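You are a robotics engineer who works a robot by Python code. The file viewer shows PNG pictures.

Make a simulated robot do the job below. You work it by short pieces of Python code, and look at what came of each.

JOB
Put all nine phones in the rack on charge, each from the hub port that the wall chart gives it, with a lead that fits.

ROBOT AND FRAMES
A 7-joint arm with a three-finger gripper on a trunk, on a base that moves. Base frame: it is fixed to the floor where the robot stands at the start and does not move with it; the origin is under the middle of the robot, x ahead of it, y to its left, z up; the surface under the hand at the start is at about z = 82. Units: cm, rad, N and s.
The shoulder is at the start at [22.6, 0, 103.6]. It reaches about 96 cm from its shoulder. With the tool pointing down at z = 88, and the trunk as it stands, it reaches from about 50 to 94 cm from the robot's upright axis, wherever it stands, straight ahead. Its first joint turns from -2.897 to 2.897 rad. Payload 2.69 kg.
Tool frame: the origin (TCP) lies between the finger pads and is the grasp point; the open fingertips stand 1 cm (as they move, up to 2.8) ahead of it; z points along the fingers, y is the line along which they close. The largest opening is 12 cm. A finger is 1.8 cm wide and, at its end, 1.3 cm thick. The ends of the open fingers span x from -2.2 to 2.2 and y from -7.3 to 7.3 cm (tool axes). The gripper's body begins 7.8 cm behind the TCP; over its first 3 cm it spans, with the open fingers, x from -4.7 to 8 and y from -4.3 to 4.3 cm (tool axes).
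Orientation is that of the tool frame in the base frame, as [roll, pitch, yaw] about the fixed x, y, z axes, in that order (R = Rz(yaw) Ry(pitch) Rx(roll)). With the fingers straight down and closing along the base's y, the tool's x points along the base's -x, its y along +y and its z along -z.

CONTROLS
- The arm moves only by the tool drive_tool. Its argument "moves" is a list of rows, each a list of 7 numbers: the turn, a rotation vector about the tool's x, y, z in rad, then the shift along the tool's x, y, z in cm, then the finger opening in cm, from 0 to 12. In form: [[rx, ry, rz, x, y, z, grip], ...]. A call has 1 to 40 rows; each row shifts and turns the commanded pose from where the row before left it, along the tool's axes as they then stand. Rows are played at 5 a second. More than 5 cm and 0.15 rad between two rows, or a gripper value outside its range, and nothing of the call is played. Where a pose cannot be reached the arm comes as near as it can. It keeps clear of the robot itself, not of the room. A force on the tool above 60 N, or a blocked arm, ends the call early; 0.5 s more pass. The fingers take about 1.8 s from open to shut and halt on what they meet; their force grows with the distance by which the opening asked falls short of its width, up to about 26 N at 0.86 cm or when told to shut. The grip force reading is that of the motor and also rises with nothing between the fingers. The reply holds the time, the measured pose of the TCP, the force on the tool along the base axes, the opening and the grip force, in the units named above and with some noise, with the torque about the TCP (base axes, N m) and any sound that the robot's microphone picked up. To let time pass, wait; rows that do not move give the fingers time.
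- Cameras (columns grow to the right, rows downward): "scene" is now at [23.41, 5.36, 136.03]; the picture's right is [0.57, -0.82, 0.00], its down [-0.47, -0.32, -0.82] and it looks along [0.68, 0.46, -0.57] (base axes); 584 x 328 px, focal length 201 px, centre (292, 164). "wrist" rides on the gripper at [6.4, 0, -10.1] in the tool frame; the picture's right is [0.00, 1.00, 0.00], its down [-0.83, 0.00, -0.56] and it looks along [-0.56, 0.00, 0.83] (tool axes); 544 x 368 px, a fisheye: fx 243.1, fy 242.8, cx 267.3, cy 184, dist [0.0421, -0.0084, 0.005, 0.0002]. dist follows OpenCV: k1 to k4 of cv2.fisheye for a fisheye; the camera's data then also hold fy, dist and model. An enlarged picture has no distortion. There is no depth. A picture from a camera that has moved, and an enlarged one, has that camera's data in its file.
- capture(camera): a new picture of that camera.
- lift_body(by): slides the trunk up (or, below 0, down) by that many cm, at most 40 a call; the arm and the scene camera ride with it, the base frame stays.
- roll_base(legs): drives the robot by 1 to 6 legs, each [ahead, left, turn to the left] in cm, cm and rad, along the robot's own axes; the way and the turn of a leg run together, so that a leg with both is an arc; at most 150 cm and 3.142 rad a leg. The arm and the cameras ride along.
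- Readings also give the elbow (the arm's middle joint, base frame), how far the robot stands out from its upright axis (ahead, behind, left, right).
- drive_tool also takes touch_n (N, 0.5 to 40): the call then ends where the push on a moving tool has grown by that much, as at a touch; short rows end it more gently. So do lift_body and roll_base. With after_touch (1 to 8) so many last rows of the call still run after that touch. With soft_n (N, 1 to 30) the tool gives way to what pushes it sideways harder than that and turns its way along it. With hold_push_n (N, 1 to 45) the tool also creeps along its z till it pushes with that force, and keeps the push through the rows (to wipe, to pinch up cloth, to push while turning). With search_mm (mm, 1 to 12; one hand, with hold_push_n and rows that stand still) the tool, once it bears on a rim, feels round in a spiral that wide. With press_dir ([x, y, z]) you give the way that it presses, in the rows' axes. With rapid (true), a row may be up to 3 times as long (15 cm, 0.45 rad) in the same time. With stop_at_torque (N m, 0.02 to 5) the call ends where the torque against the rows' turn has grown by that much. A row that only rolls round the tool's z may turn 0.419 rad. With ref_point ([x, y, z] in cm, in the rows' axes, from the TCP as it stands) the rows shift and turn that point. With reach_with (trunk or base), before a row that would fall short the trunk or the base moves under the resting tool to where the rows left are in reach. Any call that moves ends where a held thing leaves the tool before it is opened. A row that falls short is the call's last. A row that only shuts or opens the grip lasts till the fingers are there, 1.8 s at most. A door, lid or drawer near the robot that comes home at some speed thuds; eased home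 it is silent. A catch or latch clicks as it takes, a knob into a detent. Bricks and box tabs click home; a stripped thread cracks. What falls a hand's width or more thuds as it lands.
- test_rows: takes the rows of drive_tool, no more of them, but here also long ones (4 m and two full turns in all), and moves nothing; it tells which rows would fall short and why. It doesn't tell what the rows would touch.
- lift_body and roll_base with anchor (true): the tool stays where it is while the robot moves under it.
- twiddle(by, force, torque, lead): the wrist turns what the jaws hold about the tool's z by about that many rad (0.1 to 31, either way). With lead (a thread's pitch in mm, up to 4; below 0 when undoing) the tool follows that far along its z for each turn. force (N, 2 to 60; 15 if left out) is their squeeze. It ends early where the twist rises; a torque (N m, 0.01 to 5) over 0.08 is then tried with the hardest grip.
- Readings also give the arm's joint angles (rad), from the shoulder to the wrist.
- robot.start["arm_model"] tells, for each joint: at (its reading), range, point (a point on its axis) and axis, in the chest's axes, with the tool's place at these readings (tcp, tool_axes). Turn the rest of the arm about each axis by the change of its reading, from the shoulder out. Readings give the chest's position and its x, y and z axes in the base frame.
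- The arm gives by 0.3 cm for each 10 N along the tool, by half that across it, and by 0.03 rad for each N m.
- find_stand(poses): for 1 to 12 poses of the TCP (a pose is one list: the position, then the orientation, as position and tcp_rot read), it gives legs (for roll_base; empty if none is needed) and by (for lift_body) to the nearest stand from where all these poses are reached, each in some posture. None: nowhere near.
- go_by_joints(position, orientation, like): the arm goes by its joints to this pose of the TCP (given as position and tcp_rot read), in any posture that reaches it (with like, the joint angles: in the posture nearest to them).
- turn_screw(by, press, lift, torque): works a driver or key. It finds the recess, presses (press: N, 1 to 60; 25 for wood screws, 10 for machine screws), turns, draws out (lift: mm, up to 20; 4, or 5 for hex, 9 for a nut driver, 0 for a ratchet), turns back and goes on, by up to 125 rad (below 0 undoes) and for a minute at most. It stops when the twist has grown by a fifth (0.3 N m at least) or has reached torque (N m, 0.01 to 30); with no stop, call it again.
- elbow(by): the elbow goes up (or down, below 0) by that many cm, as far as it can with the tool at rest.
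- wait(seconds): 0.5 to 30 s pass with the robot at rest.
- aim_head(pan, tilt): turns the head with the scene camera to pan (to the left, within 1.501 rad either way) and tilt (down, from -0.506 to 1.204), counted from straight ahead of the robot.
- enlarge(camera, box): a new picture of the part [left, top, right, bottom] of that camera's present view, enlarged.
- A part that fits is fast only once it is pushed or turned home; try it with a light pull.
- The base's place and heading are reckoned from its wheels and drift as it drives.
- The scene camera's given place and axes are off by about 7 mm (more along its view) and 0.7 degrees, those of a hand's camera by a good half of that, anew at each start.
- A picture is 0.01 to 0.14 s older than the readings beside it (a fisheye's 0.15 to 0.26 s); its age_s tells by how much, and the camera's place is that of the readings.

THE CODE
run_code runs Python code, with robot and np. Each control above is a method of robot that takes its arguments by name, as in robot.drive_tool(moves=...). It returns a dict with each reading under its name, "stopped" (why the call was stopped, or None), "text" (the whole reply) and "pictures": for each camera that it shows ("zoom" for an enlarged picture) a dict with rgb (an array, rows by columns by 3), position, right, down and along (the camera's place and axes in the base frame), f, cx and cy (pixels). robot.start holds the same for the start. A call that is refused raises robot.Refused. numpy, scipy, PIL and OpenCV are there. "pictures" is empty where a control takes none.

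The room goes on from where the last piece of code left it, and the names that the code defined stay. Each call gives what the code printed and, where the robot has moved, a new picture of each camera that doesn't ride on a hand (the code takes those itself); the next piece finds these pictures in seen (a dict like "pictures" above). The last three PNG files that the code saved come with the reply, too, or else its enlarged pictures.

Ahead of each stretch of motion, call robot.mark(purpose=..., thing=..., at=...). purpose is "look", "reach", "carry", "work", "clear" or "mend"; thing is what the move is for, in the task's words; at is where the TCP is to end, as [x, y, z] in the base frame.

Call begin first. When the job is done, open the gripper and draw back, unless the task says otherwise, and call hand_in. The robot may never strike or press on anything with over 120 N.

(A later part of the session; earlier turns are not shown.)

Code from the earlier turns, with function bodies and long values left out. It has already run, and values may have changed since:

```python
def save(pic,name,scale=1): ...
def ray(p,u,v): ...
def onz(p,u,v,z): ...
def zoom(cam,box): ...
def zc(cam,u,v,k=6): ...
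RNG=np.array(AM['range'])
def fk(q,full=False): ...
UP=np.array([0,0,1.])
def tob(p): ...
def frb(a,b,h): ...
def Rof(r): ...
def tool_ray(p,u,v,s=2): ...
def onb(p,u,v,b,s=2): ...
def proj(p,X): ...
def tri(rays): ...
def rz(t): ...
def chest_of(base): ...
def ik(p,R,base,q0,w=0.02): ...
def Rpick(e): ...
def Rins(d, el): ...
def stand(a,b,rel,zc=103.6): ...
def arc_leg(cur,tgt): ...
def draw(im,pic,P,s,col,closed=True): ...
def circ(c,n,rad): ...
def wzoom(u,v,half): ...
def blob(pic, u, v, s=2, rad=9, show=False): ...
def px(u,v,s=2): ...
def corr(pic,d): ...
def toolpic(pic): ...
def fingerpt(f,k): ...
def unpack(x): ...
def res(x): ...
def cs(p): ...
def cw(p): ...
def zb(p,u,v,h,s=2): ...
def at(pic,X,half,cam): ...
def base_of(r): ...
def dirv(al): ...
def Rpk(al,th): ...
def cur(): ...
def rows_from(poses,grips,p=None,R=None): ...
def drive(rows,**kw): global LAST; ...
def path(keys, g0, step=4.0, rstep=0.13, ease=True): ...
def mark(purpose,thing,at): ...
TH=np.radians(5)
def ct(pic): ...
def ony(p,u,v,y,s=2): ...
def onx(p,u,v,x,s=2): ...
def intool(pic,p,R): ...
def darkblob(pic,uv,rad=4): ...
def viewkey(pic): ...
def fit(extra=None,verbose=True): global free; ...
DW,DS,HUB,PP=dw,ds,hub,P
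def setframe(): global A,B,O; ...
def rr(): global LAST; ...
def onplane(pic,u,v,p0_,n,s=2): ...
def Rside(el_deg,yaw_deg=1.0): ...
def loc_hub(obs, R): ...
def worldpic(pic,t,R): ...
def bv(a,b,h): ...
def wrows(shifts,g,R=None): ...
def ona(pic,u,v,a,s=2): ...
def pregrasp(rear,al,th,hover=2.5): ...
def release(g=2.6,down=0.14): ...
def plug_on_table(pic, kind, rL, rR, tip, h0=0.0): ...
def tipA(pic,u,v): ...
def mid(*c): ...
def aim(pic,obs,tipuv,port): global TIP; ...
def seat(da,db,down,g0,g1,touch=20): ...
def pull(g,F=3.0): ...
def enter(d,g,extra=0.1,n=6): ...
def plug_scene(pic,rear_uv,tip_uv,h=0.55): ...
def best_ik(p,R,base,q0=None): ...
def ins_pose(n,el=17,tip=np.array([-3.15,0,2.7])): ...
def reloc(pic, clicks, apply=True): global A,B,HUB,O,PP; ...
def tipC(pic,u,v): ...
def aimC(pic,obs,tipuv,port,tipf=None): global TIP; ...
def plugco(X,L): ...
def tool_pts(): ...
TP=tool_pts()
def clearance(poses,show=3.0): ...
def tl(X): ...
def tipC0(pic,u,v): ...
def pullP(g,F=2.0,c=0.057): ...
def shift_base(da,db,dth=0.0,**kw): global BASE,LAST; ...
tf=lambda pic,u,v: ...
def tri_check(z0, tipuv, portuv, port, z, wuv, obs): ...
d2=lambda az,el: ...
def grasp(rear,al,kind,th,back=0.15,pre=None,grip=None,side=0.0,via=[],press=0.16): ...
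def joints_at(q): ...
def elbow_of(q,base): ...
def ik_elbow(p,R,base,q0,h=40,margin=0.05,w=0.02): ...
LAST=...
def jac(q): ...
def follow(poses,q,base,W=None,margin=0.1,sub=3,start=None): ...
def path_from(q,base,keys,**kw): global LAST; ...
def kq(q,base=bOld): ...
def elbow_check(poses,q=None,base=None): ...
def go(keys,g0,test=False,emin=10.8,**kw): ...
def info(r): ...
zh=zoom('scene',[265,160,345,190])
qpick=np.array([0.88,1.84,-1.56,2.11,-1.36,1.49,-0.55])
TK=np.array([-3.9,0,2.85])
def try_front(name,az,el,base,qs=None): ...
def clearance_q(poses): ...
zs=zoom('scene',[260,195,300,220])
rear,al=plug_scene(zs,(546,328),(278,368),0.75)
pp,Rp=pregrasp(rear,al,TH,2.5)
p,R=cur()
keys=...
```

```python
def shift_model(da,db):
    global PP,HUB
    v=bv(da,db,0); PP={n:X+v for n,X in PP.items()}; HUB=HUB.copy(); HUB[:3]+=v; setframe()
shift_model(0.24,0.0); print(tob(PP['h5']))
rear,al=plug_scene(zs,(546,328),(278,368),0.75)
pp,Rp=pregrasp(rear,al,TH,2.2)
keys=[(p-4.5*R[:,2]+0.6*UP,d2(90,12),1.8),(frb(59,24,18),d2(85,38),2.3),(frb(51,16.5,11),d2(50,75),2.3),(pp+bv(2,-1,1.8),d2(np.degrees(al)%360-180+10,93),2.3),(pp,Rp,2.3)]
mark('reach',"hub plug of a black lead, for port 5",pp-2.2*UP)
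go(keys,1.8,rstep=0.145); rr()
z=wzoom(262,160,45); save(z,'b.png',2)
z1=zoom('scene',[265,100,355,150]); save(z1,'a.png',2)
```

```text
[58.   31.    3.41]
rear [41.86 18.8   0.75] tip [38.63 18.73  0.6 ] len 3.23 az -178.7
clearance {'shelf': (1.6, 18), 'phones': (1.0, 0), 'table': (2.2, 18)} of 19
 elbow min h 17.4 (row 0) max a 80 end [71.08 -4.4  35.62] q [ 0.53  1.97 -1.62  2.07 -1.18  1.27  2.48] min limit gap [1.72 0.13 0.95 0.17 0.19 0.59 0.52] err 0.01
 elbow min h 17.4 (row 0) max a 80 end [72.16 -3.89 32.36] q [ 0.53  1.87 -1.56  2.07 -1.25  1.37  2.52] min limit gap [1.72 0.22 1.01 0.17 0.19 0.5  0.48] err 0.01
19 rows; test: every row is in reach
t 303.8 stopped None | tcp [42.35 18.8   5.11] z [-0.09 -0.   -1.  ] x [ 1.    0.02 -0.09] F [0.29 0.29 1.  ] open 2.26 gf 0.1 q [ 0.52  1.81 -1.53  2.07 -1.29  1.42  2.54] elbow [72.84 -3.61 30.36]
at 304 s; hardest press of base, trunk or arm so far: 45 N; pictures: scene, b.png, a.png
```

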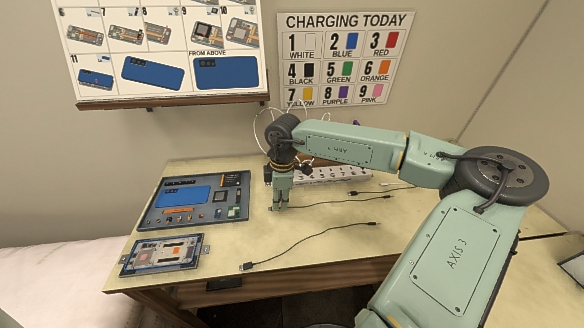

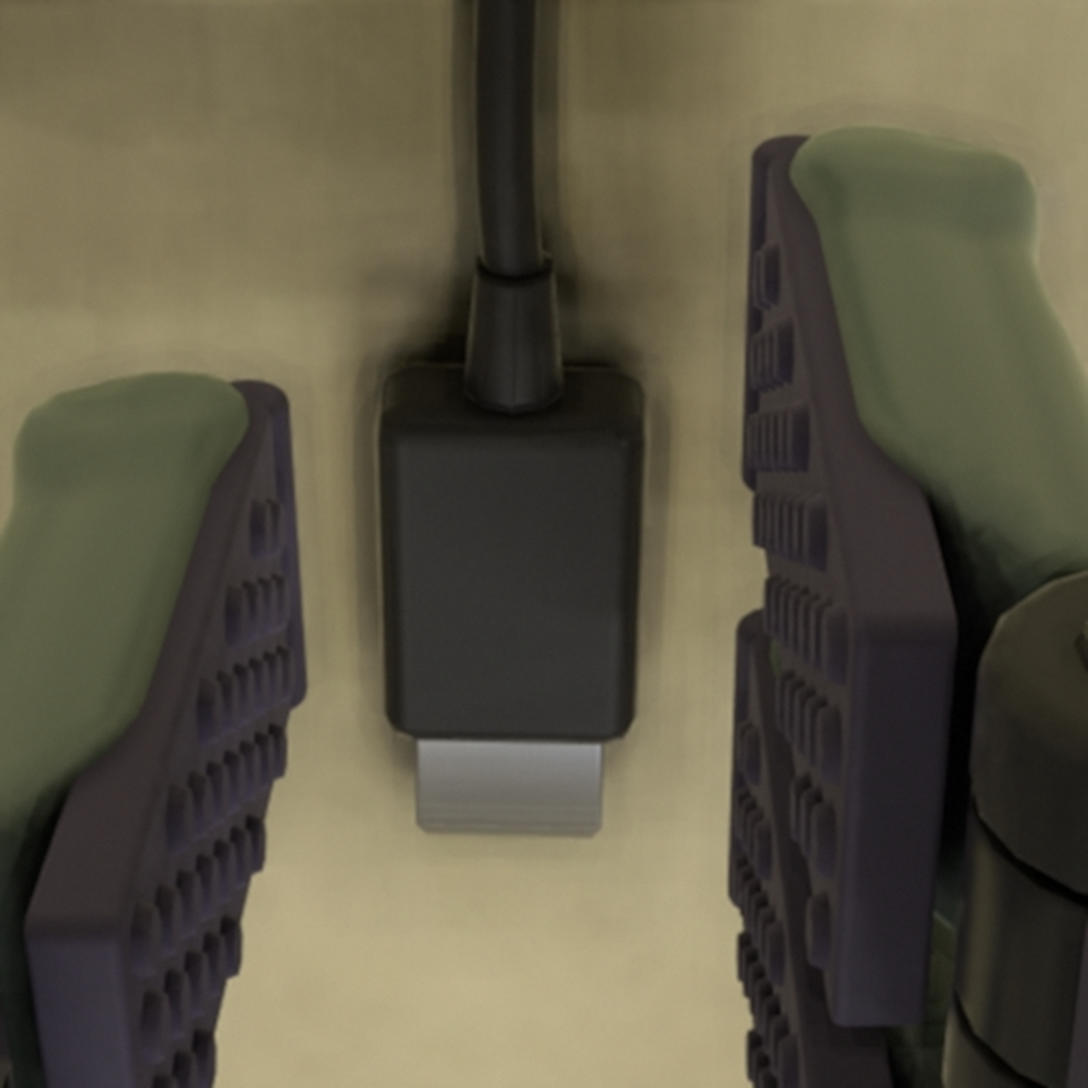

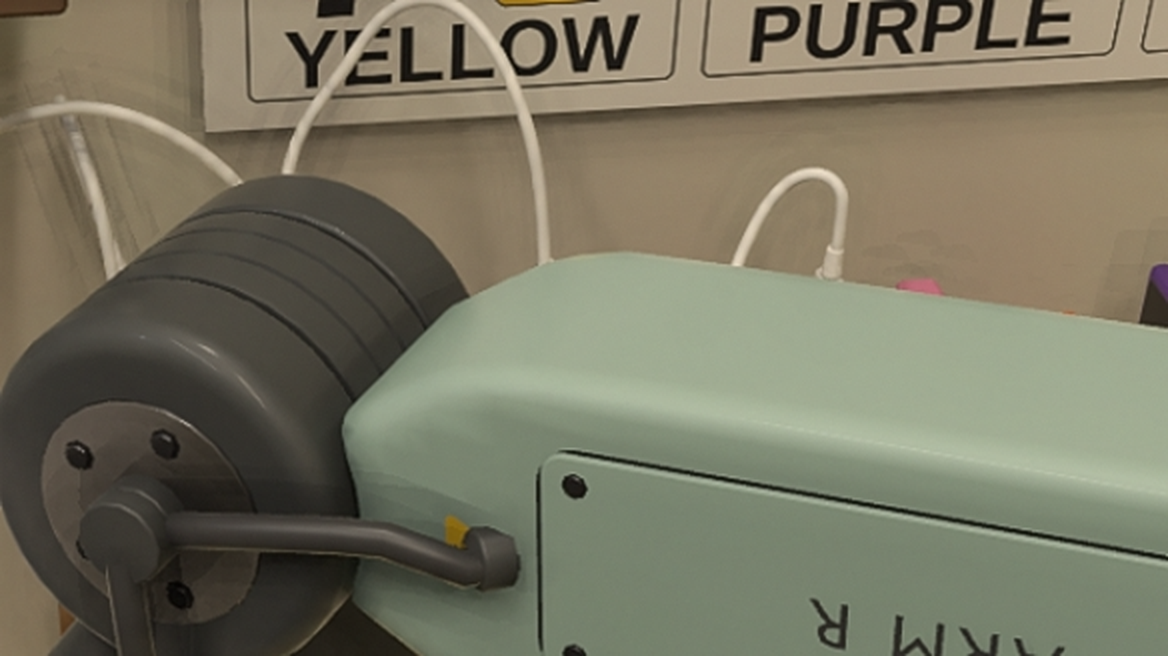

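```python
def elbow_check(poses,q=None,base=None):
    q=np.array(LAST['joint angles']) if q is None else q; base=base_of(LAST) if base is None else base
    res=[]
    for m in (0.08,0.3):
        o=follow(poses,q,base,margin=np.array([m,m,m,0.03,min(m,0.15),min(m,0.15),min(m,0.15)])); E=np.array([x[1] for x in o]); Q=np.array([x[0] for x in o])
        print(' elbow min h %.1f (row %d) max a %.0f end'%(E[:,2].min(),E[:,2].argmin(),E[:,0].max()),E[-1],'q',Q[-1],'min limit gap',np.minimum(Q-RNG[:,0],RNG[:,1]-Q).min(0),'err %.2f'%max(x[2] for x in o)); res.append(E[:,2].min())
    return min(res)
rear,al=plug_on_table(z,'A',(379,428),(645,430),(510,835))
r=grasp(rear,al,'A',TH,press=0.1); G=1.05
z=wzoom(262,180,50); save(z,'b.png',2)
TIP=tipA(z,526,778); Rf=Rside(17); pf=PP['h5']+1.2*UP-Rf@TIP-bv(0.2,0,0.2)
p,R=cur()
keys=[(p+bv(1.5,-0.7,3),R,G),(frb(54,15,14),d2(35,80),G),(frb(68,12,26),d2(100,58),G),(frb(76,10,31),d2(160,45),G)]
keys2=[(frb(74,15,26),d2(175,40),G),(frb(68,24,16),d2(179,27),G),(pf+bv(1.5,-1,2.5),Rf,G),(pf,Rf,G)]
rows=go(keys+keys2,G,test=True,rstep=0.145)
```

```text
width 1.51 length 3.22 rear [41.89 18.84  0.  ] azimuth -179.9 in tool [-0.   -0.09  5.12]
t 307.9 stopped None | tcp [42.02 18.84  3.05] z [-0.09  0.   -1.  ] x [ 1.   -0.   -0.09] F [ 0.62 -0.45  1.6 ] open 1.62 gf 14.2 q [ 0.52  1.8  -1.57  2.09 -1.33  1.38  2.58] elbow [72.79 -3.76 29.95]
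    ['mean force: [0.19, -0.32, 0.09]', 'a touch in row 7; it went on from row 12']
clearance {'shelf': (2.4, 0), 'rack': (0.9, 32), 'phones': (1.5, 32), 'hub': (2.1, 32), 'table': (1.8, 0)} of 33
 elbow min h 15.0 (row 32) max a 80 end [73.82 -4.62 15.  ] q [ 0.57  1.37 -1.4   1.   -0.56  1.69 -1.57] min limit gap [1.66 0.26 1.03 0.35 1.49 0.08 0.44] err 0.01
 elbow min h 17.3 (row 32) max a 80 end [74.26 -4.67 17.28] q [ 0.58  1.45 -1.54  1.   -0.42  1.66 -1.64] min limit gap [1.68 0.3  1.02 0.35 1.47 0.13 0.44] err 0.01
33 rows; test: every row is in reach
at 308 s; hardest press of base, trunk or arm so far: 45 N; pictures: scene, b.png
```

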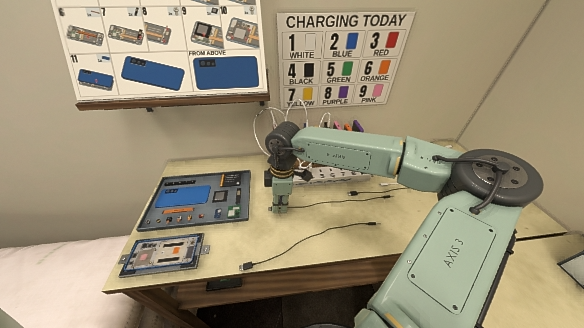

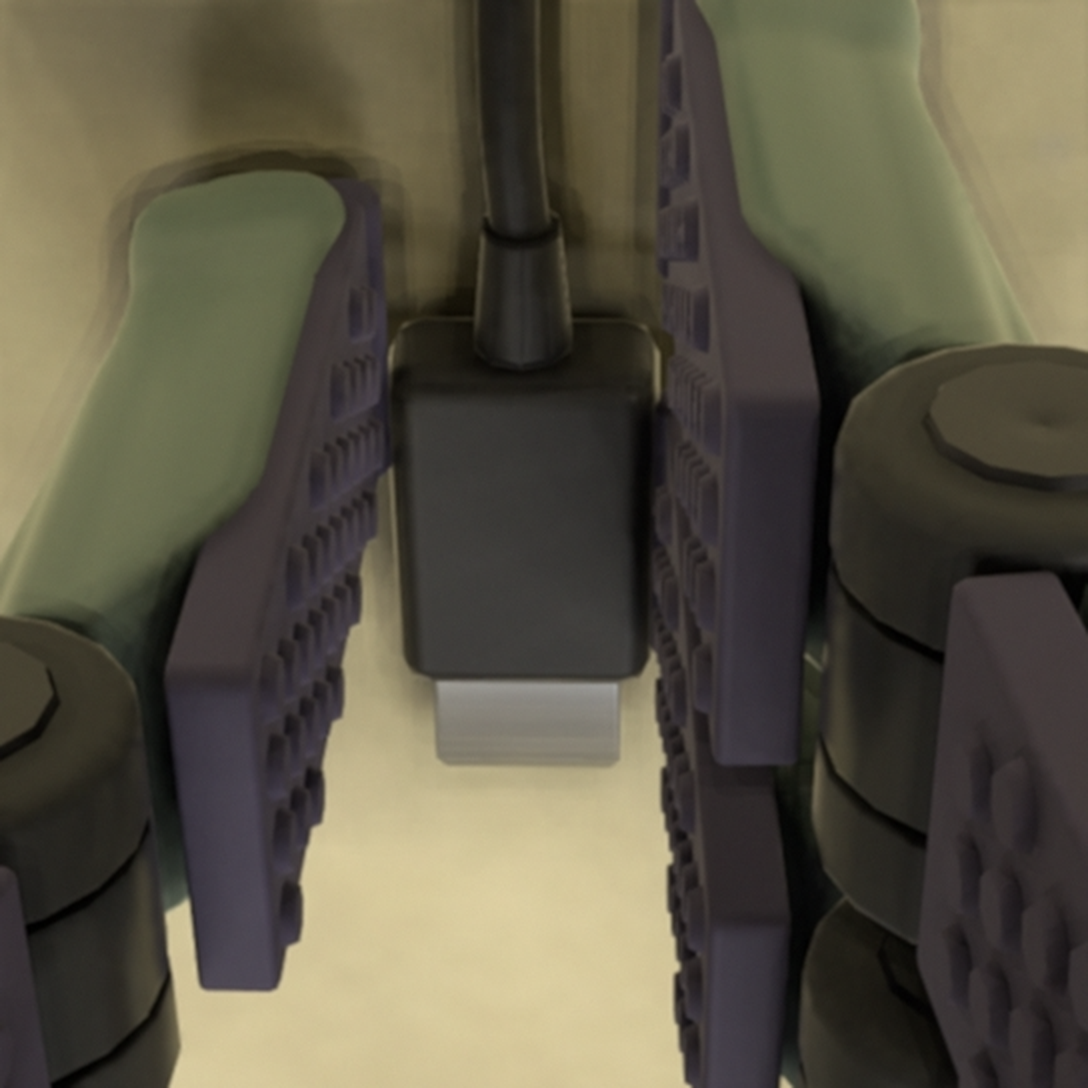

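```python
TIP=onz(ct(z),*px(528,765),2.88)+np.array([-0.01,0,0.12]); print(TIP)
pf=PP['h5']+1.2*UP-Rf@TIP-bv(0.2,0,0.2)
keys=[(p+bv(1.5,-0.7,3),R,G),(frb(55,16,15),d2(35,80),G),(frb(70,14,26),d2(100,58),G),(frb(79,14,29),d2(160,45),G),(frb(76,19,24),d2(176,39),G),(frb(69,26,15),d2(179,26),G),(pf+bv(1.8,-0.8,2.2),Rf,G),(pf,Rf,G)]
mark('carry',"black lead to hub port 5",pf)
go(keys,G,rstep=0.145); rr()
z=wzoom(262,212,55); save(z,'b.png',2)
zs=zoom('scene',[270,130,430,240]); save(zs,'a.png',2)
```

```text
[-3.29 -0.01  3.  ]
clearance {'shelf': (2.4, 0), 'rack': (1.0, 31), 'phones': (1.5, 31), 'hub': (2.1, 31), 'table': (1.9, 0)} of 32
 elbow min h 19.9 (row 31) max a 80 end [74.38 -4.43 19.93] q [ 0.57  1.54 -1.71  1.   -0.26  1.63 -1.73] min limit gap [1.69 0.25 0.86 0.41 1.48 0.09 0.44] err 0.01
 elbow min h 19.3 (row 31) max a 80 end [74.39 -4.52 19.25] q [ 0.58  1.51 -1.66  1.   -0.31  1.64 -1.71] min limit gap [1.71 0.28 0.9  0.41 1.45 0.08 0.44] err 0.01
32 rows; test: every row is in reach
t 315.4 stopped None | tcp [59.77 31.11  8.59] z [-0.95  0.02 -0.3 ] x [-0.3   0.01  0.95] F [ 0.03  0.14 -0.4 ] open 1.62 gf 13.5 q [ 0.56  1.34 -1.35  1.   -0.61  1.71 -1.55] elbow [73.79 -4.53 14.61]
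at 316 s; hardest press of base, trunk or arm so far: 45 N; pictures: scene, b.png, a.png
```

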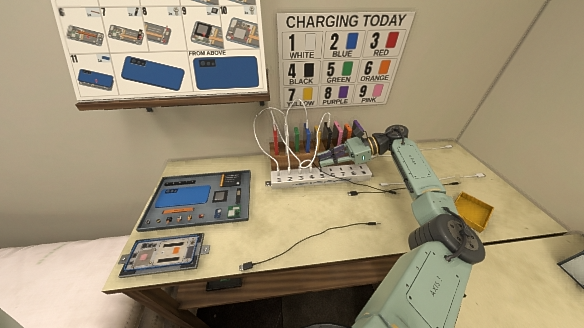

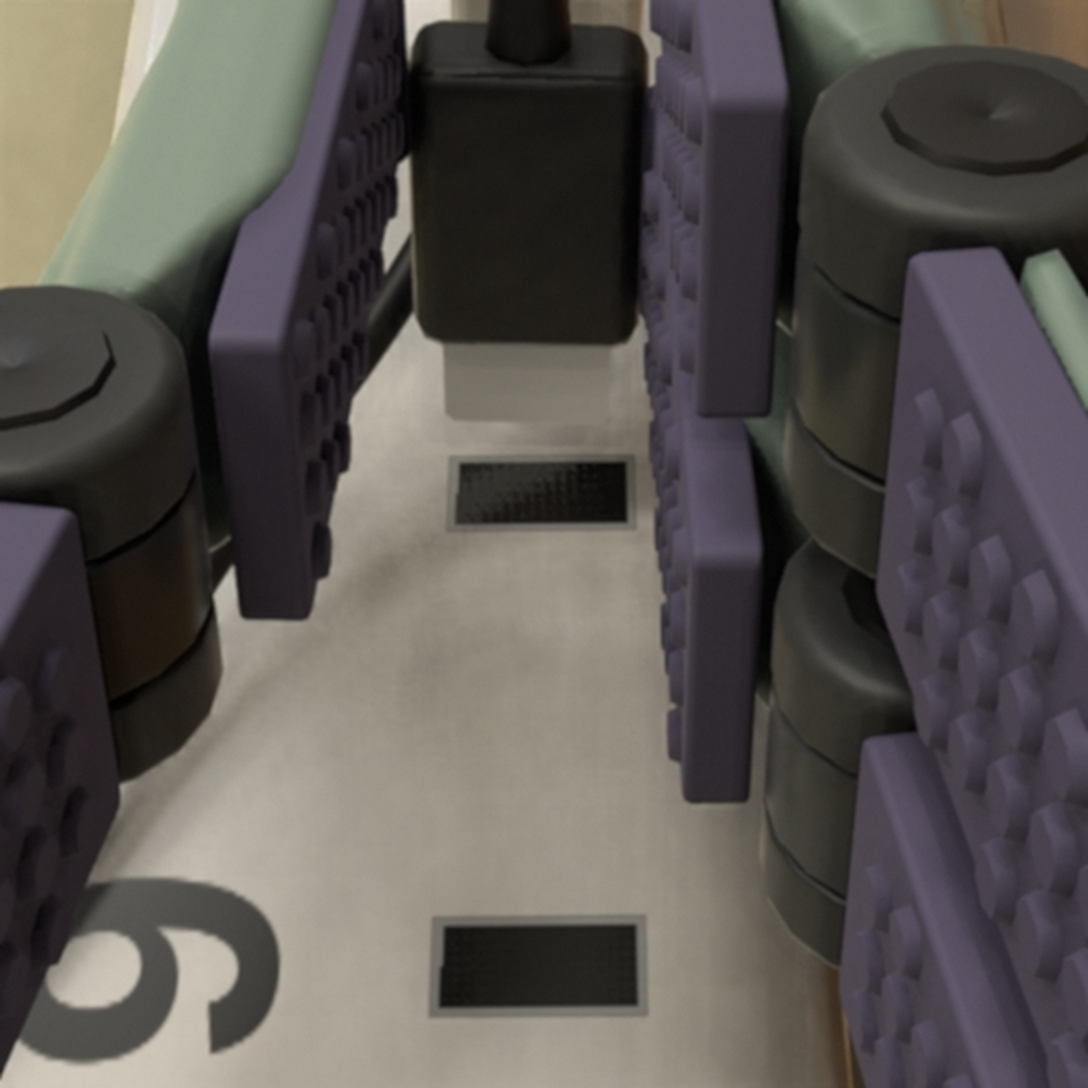

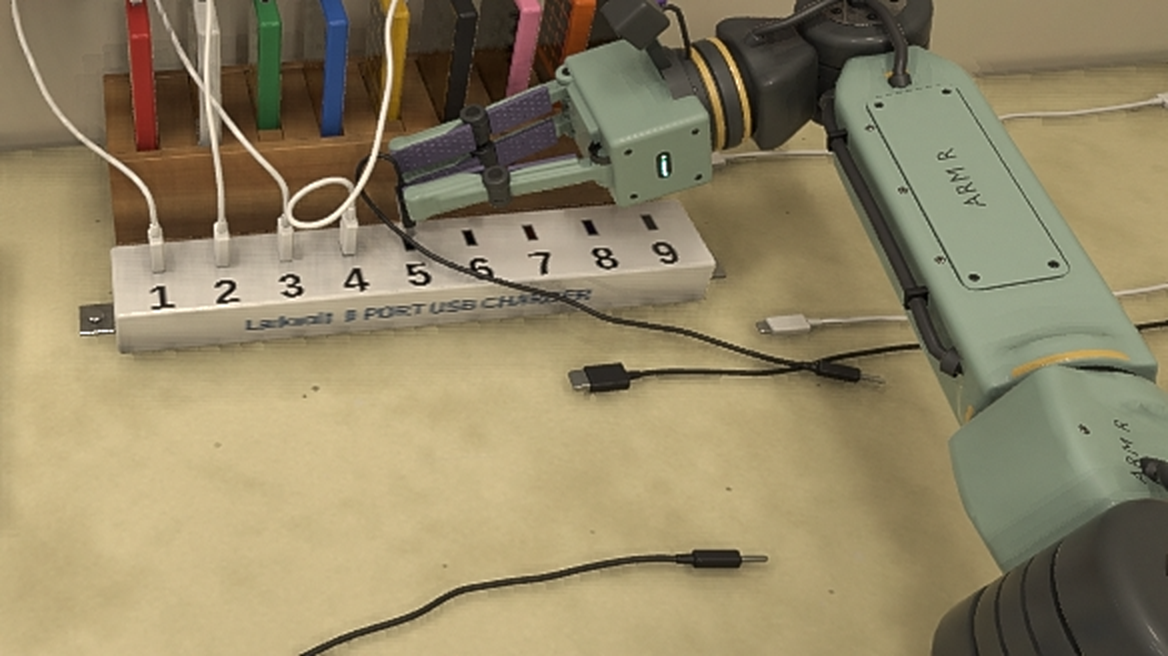

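```python
obs=[(z,px(542,493),'h5'),(z,px(540,966),'h6')]
tfA=lambda pic,u,v: onz(ct(pic),*px(u,v),2.88)+np.array([-0.01,0,0.12])
d=aimC(z,obs,(527,421),'h5',tfA)
mark('work',"black lead into hub port 5",cur()[0]+bv(0.7,0,-2.3))
z=enter(d,G,extra=0.15)
```

```text
tool by ports [59.96 30.93  8.68] reading [59.8  31.12  8.61] res [-0.45 -0.    0.39  0.  ] TIP [-3.31 -0.05  3.  ] tip at [58.08 30.92  4.63] to go [-0.08  0.08 -1.21]
t 318.1 stopped stopped in row 6: the force on the tool changed by as much as was asked; the commanded pose now lies on the row's line, as far along as the tool got | tcp [59.78 31.16  7.51] z [-0.95  0.02 -0.3 ] x [-0.3   0.01  0.95] F [-0.7   0.39 -1.2 ] open 1.62 gf 13.8 q [ 0.56  1.33 -1.35  0.98 -0.62  1.71 -1.57] elbow [73.4  -4.18 14.01]
at 319 s; hardest press of base, trunk or arm so far: 45 N; pictures: scene, b.png
```

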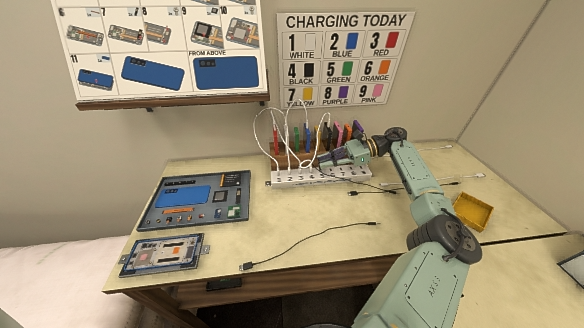

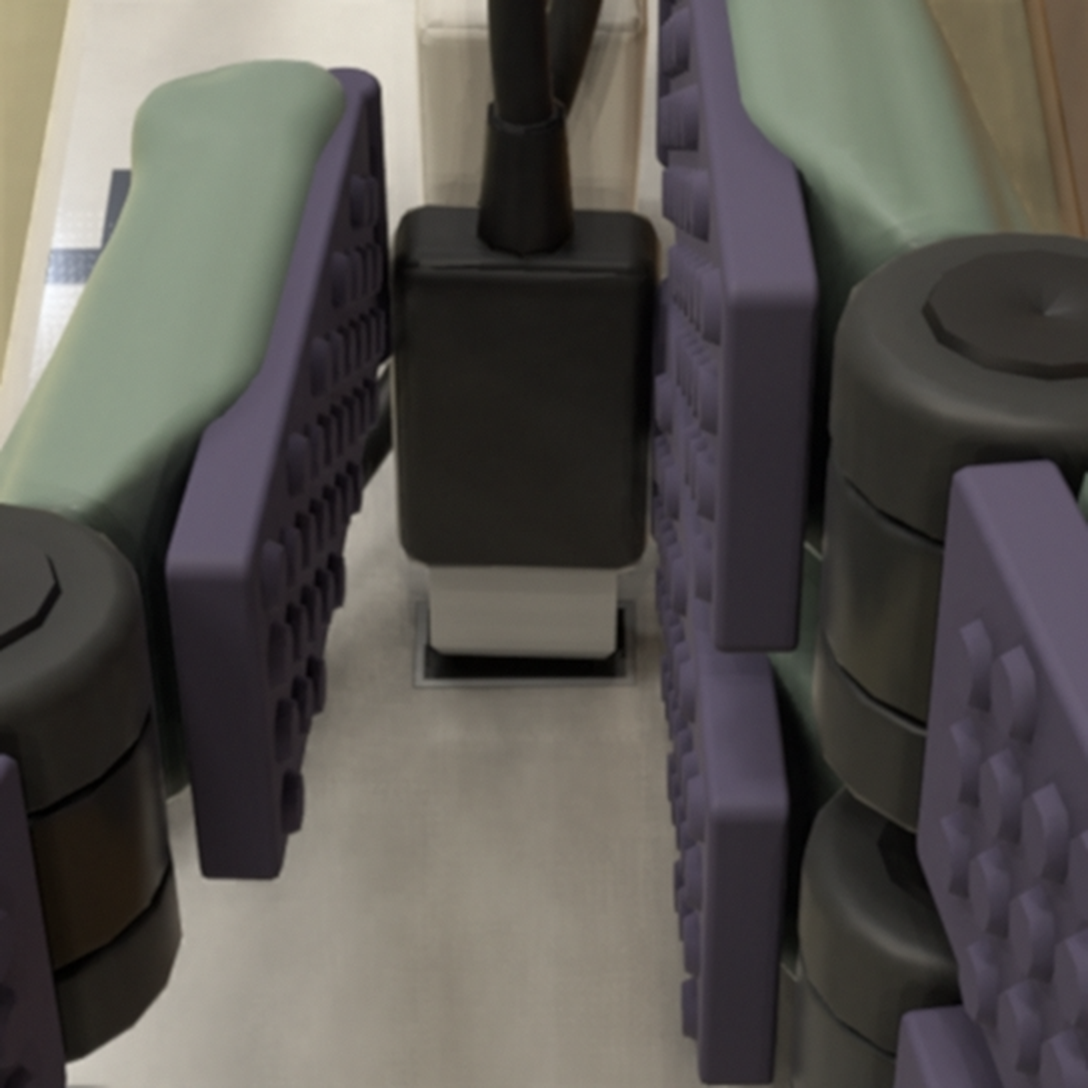

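```python
z=seat(0.74,0.01,1.4,G,0.6); rr(); info(LAST)
z=wzoom(262,190,50); save(z,'b.png',2)
z1=zoom('scene',[290,155,335,185]); save(z1,'a.png',2)
```

```text
t 321.8 stopped stopped in row 12: the force on the tool changed by as much as was asked; the commanded pose now lies on the row's line, as far along as the tool got | tcp [60.65 31.16  7.37] z [-0.96  0.02 -0.28] x [-0.28 -0.01  0.96] F [-0.07 -0.27  2.8 ] open 1.65 gf 25.6 q [ 0.54  1.32 -1.34  0.93 -0.62  1.75 -1.59] elbow [73.13 -3.56 13.61]
t 322.3 stopped None | tcp [60.65 31.17  7.37] z [-0.96  0.02 -0.28] x [-0.28 -0.01  0.96] F [0.34 0.21 3.1 ] open 1.65 gf 26.3 q [ 0.54  1.32 -1.34  0.93 -0.62  1.75 -1.59] elbow [73.13 -3.56 13.61]
    ['mean force: [0.33, -0.08, 2.73]']
at 322 s; hardest press of base, trunk or arm so far: 45 N; pictures: scene, b.png, a.png
```

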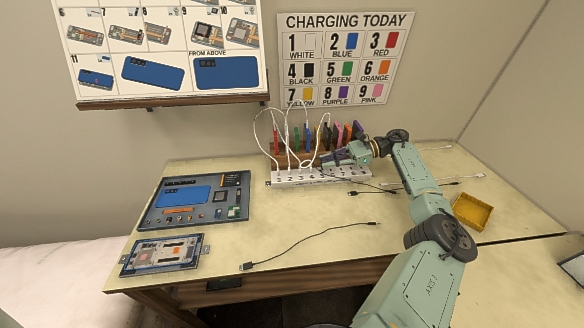

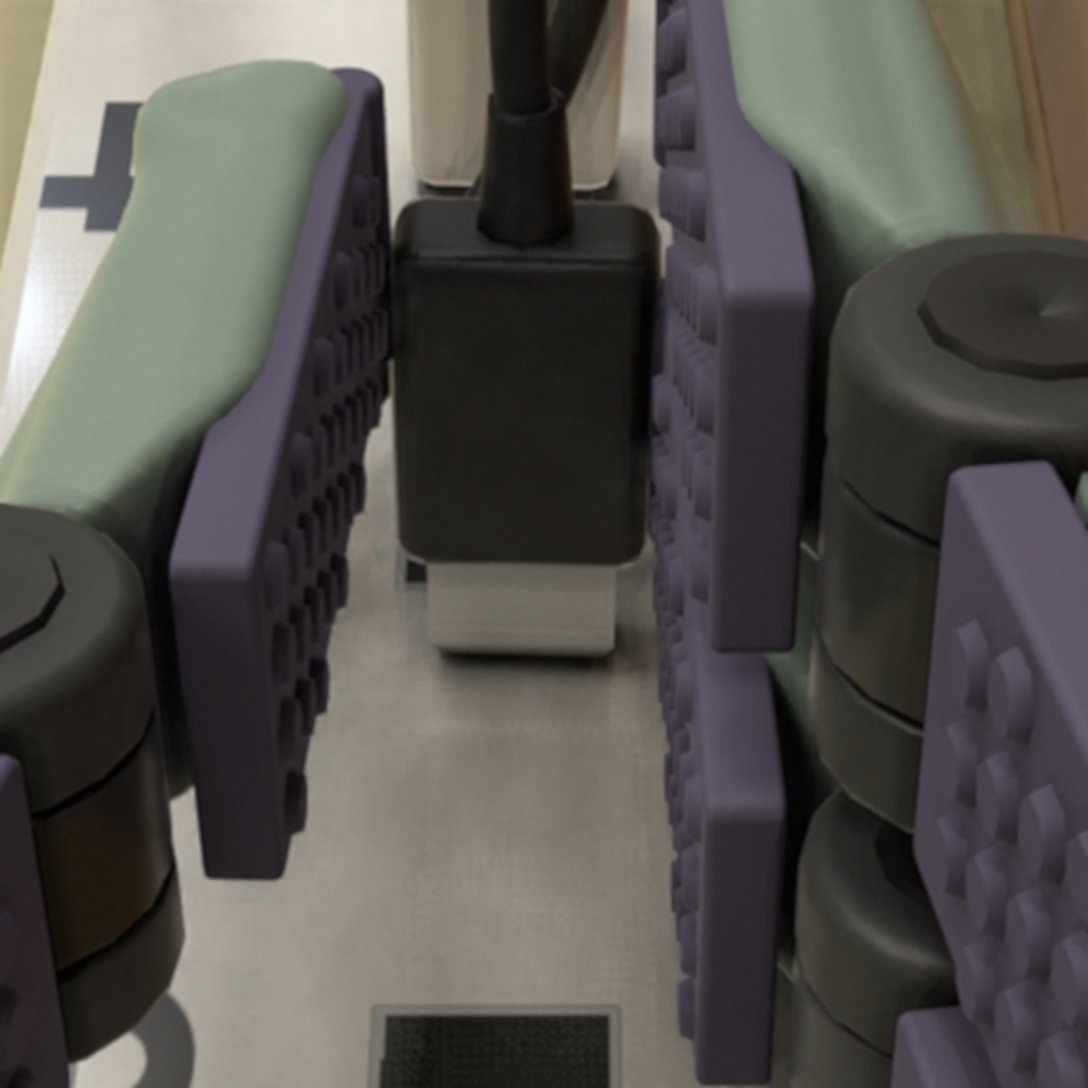

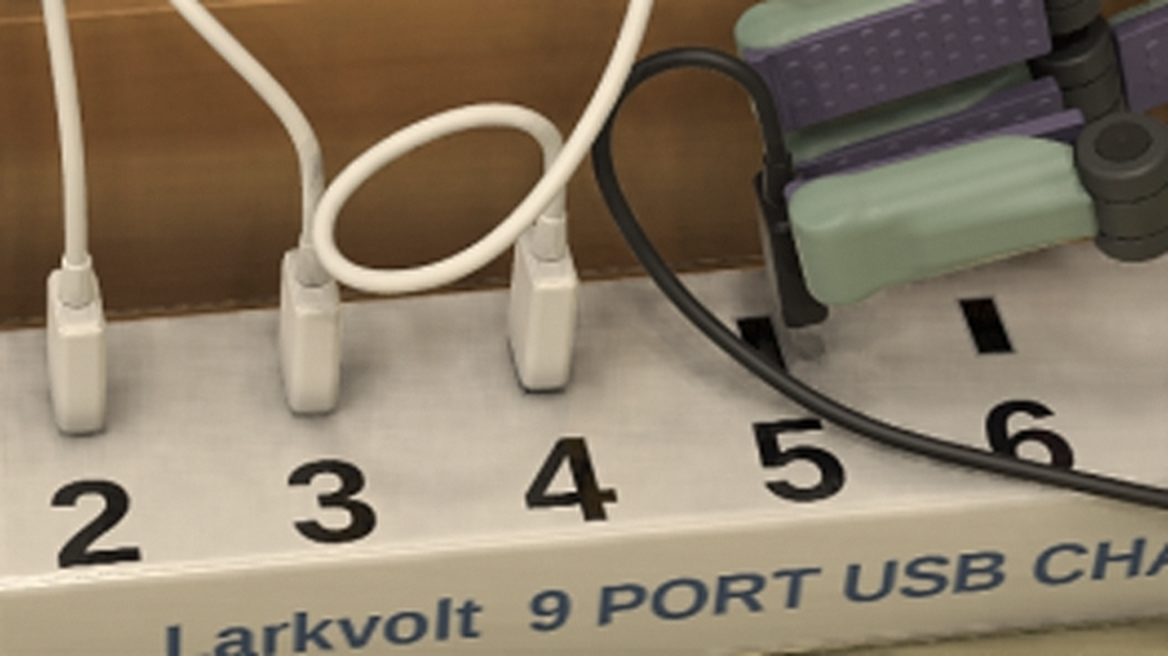

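```python
mark('mend',"black lead into hub port 5",cur()[0]+bv(-0.7,-0.08,-0.2))
rows=wrows([(0,0,0.3),(-0.35,-0.04,0.05),(-0.35,-0.04,0),(0,0,0)]+[(0,0,-0.1)]*7+[(0,0,-0.1),(0,0,-0.08),(0,0,0)],G)
r=drive(rows,touch_n=5,after_touch=3); rr(); info(LAST)
z=wzoom(262,190,50); save(z,'b.png',2)
```

```text
t 325.2 stopped None | tcp [59.94 31.17  7.08] z [-0.96  0.02 -0.27] x [-0.27 -0.01  0.96] F [-0.22 -1.18  4.5 ] open 1.65 gf 14.2 q [ 0.55  1.31 -1.33  0.96 -0.62  1.73 -1.59] elbow [72.89 -3.68 13.56]
t 325.7 stopped None | tcp [59.94 31.17  7.08] z [-0.96  0.02 -0.27] x [-0.27 -0.01  0.96] F [-0.05 -1.66  5.  ] open 1.65 gf 13.9 q [ 0.55  1.31 -1.33  0.96 -0.62  1.73 -1.59] elbow [72.89 -3.68 13.56]
    ['mean force: [-0.92, -1.16, 4.53]']
at 326 s; hardest press of base, trunk or arm so far: 45 N; pictures: scene, b.png
```

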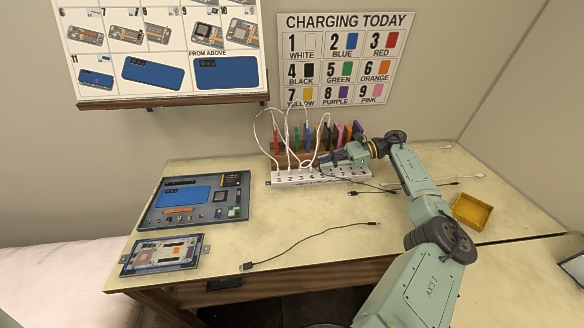

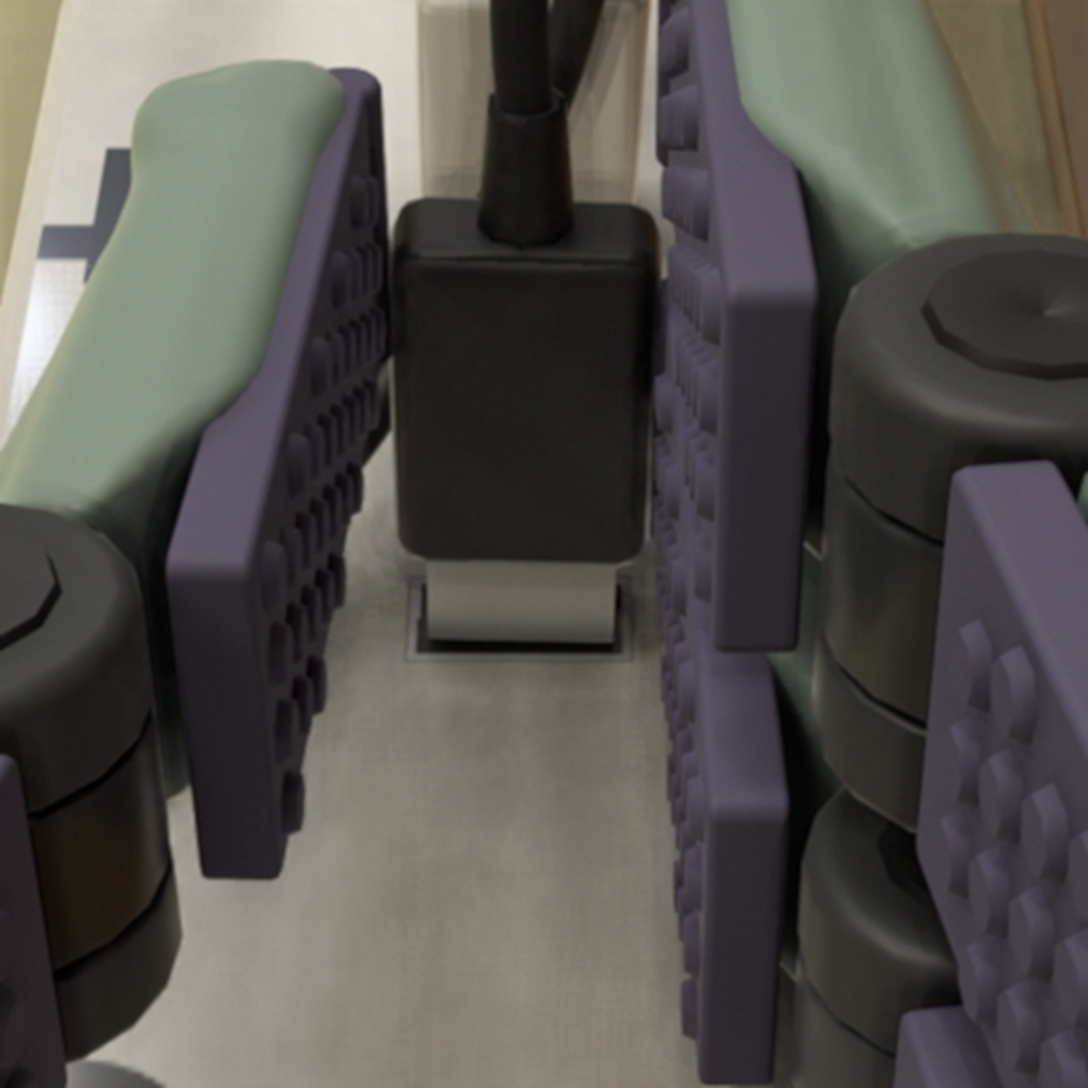

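```python
mark('work',"black lead into hub port 5",cur()[0]+bv(0.6,0,-0.8))
rows=wrows([(0.14,-0.01,0),(0.16,0,-0.02),(0.16,0,-0.03),(0.14,0,-0.03)],G)+wrows([(0,0,-0.05)]+[(0,0,-0.15)]*6+[(0,0,0)]*2,0.6)
r=drive(rows,touch_n=16); rr(); info(LAST)
z=wzoom(262,190,50); save(z,'b.png',2)
z1=zoom('scene',[290,155,335,185]); save(z1,'a.png',2)
```

```text
t 328.9 stopped None | tcp [60.57 31.09  6.37] z [-0.96  0.01 -0.27] x [-0.27 -0.01  0.96] F [-0.51 -2.06 11.2 ] open 1.65 gf 25.4 q [ 0.53  1.31 -1.33  0.92 -0.62  1.75 -1.61] elbow [72.8  -4.03 12.93]
    ['mean force: [-1.82, -1.44, 11.27]', 'heard: snap']
t 329.4 stopped None | tcp [60.57 31.09  6.37] z [-0.96  0.01 -0.27] x [-0.27 -0.01  0.96] F [-1.28 -2.52 11.1 ] open 1.65 gf 26.2 q [ 0.53  1.31 -1.33  0.91 -0.62  1.75 -1.61] elbow [72.8  -4.03 12.93]
    ['mean force: [-1.78, -1.12, 11.37]']
at 329 s; hardest press of base, trunk or arm so far: 45 N; pictures: scene, b.png, a.png
```

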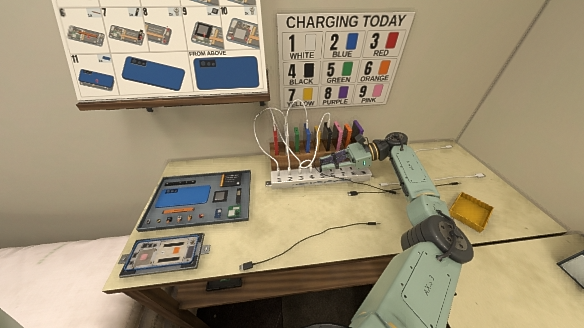

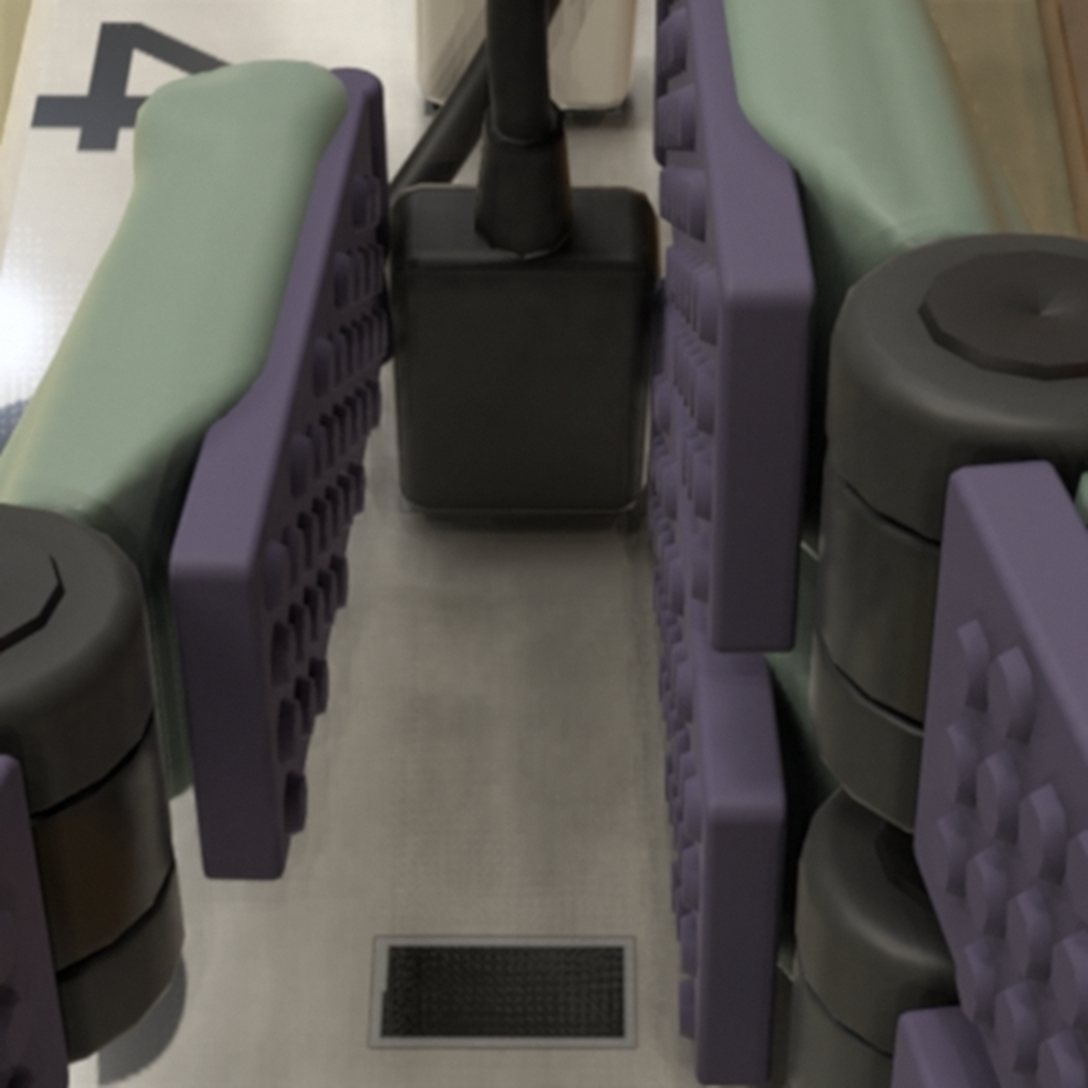

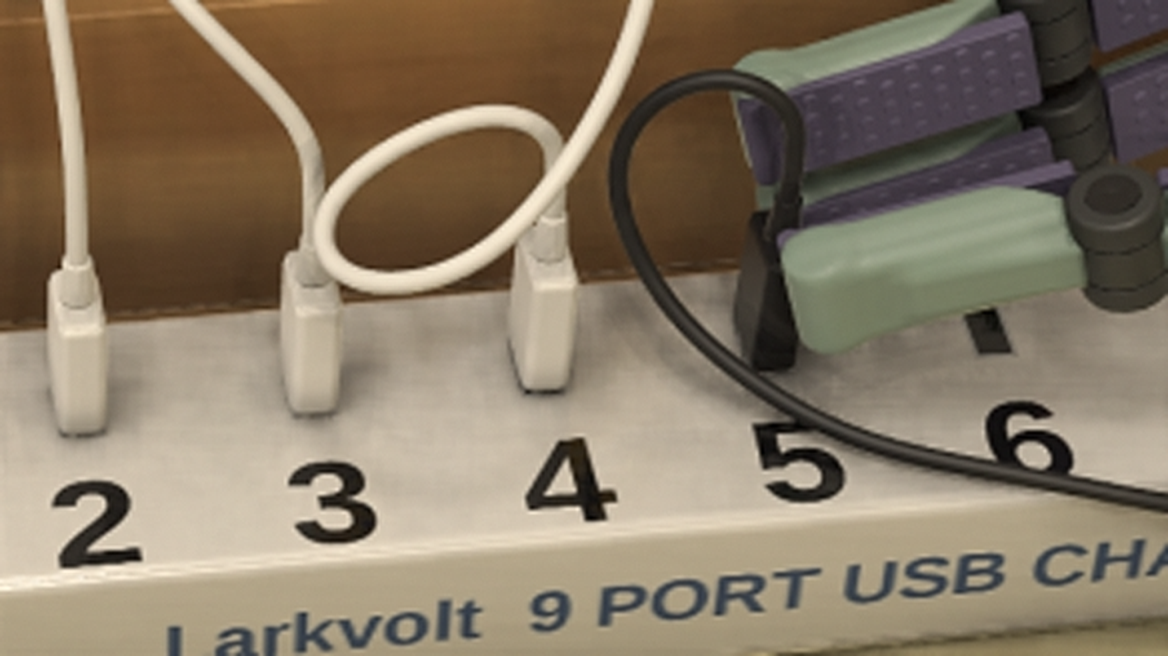

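```python
pull(0.6); release(); rr()
zs=zoom('scene',[340,172,410,208]); save(zs,'a.png',2)
```

```text
t 330.5 stopped None | tcp [60.53 31.09  6.4 ] z [-0.96  0.02 -0.28] x [-0.28 -0.01  0.96] F [-0.81  0.57 -0.2 ] open 1.65 gf 25.9 q [ 0.54  1.31 -1.33  0.93 -0.63  1.75 -1.6 ] elbow [73.08 -3.86 13.25]
    ['mean force: [-0.09, 0.4, 0.52]']
t 331.5 stopped None | tcp [60.53 31.09  6.41] z [-0.96  0.02 -0.28] x [-0.28 -0.01  0.96] F [0.69 0.41 0.4 ] open 2.6 gf 0.1 q [ 0.54  1.31 -1.33  0.93 -0.63  1.75 -1.6 ] elbow [73.08 -3.86 13.25]
at 332 s; hardest press of base, trunk or arm so far: 45 N; pictures: scene, a.png
```

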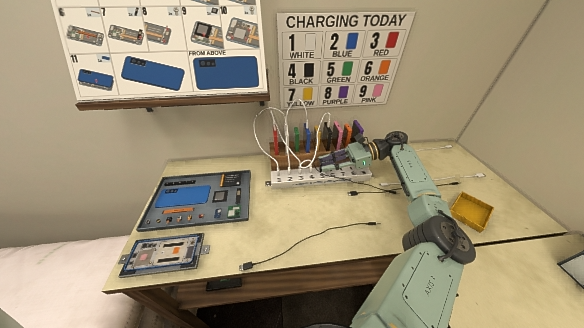

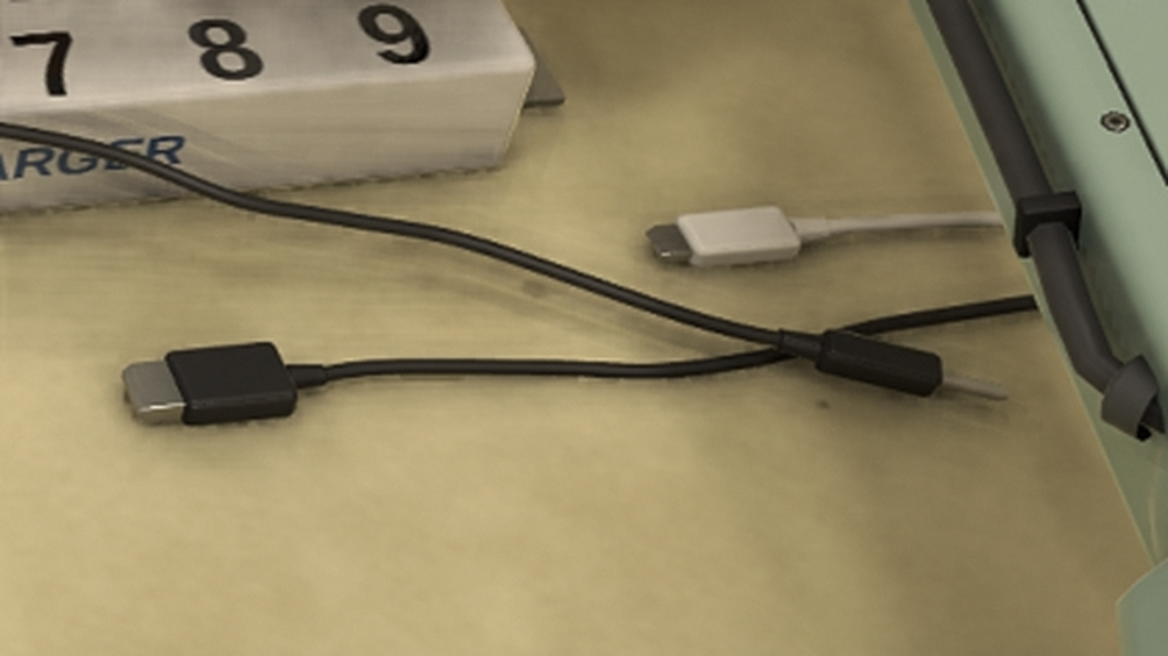

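```python
Sq=cs(zs); a=zb(Sq,823,345,1.0); b=zb(Sq,1006,394,0.25); al=np.arctan2(*(b-a)[1::-1]); print(a,b,np.linalg.norm(a-b),np.degrees(al))
pp,Rp=pregrasp(a,al,0.0,2.6)
p,R=cur()
keys=[(p-4*R[:,2]+0.9*UP,R,2.2),(frb(71,26,13),Rside(42,8),1.8),(pp+bv(-0.5,0.5,4),d2(np.degrees(al)+183,80),1.6),(pp,Rp,1.6)]
mark('reach',"round plug of port 5's lead",pp-2.2*UP)
go(keys,2.6,rstep=0.145); rr()
z=wzoom(262,165,48); save(z,'b.png',2)
zs=zoom('scene',[375,180,405,200]); save(zs,'a.png',2)
```

```text
[79.69 20.74  1.  ] [83.31 19.63  0.25] 3.8572297144914987 -17.135185754187358
clearance {'rack': (0.6, 0), 'phones': (1.5, 0), 'hub': (1.0, 0), 'table': (2.6, 11)} of 12
 elbow min h 14.1 (row 0) max a 78 end [ 77.86 -15.33  29.95] q [ 0.9   1.81 -1.64  1.51 -1.33  1.52 -1.22] min limit gap [1.96 0.35 0.92 0.74 1.54 0.15 1.37] err 0.01
 elbow min h 14.1 (row 0) max a 78 end [ 77.86 -15.33  29.95] q [ 0.9   1.81 -1.64  1.51 -1.33  1.52 -1.22] min limit gap [1.96 0.35 0.92 0.74 1.54 0.15 1.37] err 0.01
12 rows; test: every row is in reach
t 334.9 stopped None | tcp [79.49 20.8   5.41] z [ 0. -0. -1.] x [-0.96  0.29 -0.  ] F [-0.36 -1.15  0.1 ] open 1.68 gf 0.0 q [ 0.89  1.82 -1.66  1.5  -1.31  1.51 -1.23] elbow [ 77.94 -14.98  30.45]
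at 335 s; hardest press of base, trunk or arm so far: 45 N; pictures: scene, b.png, a.png
```

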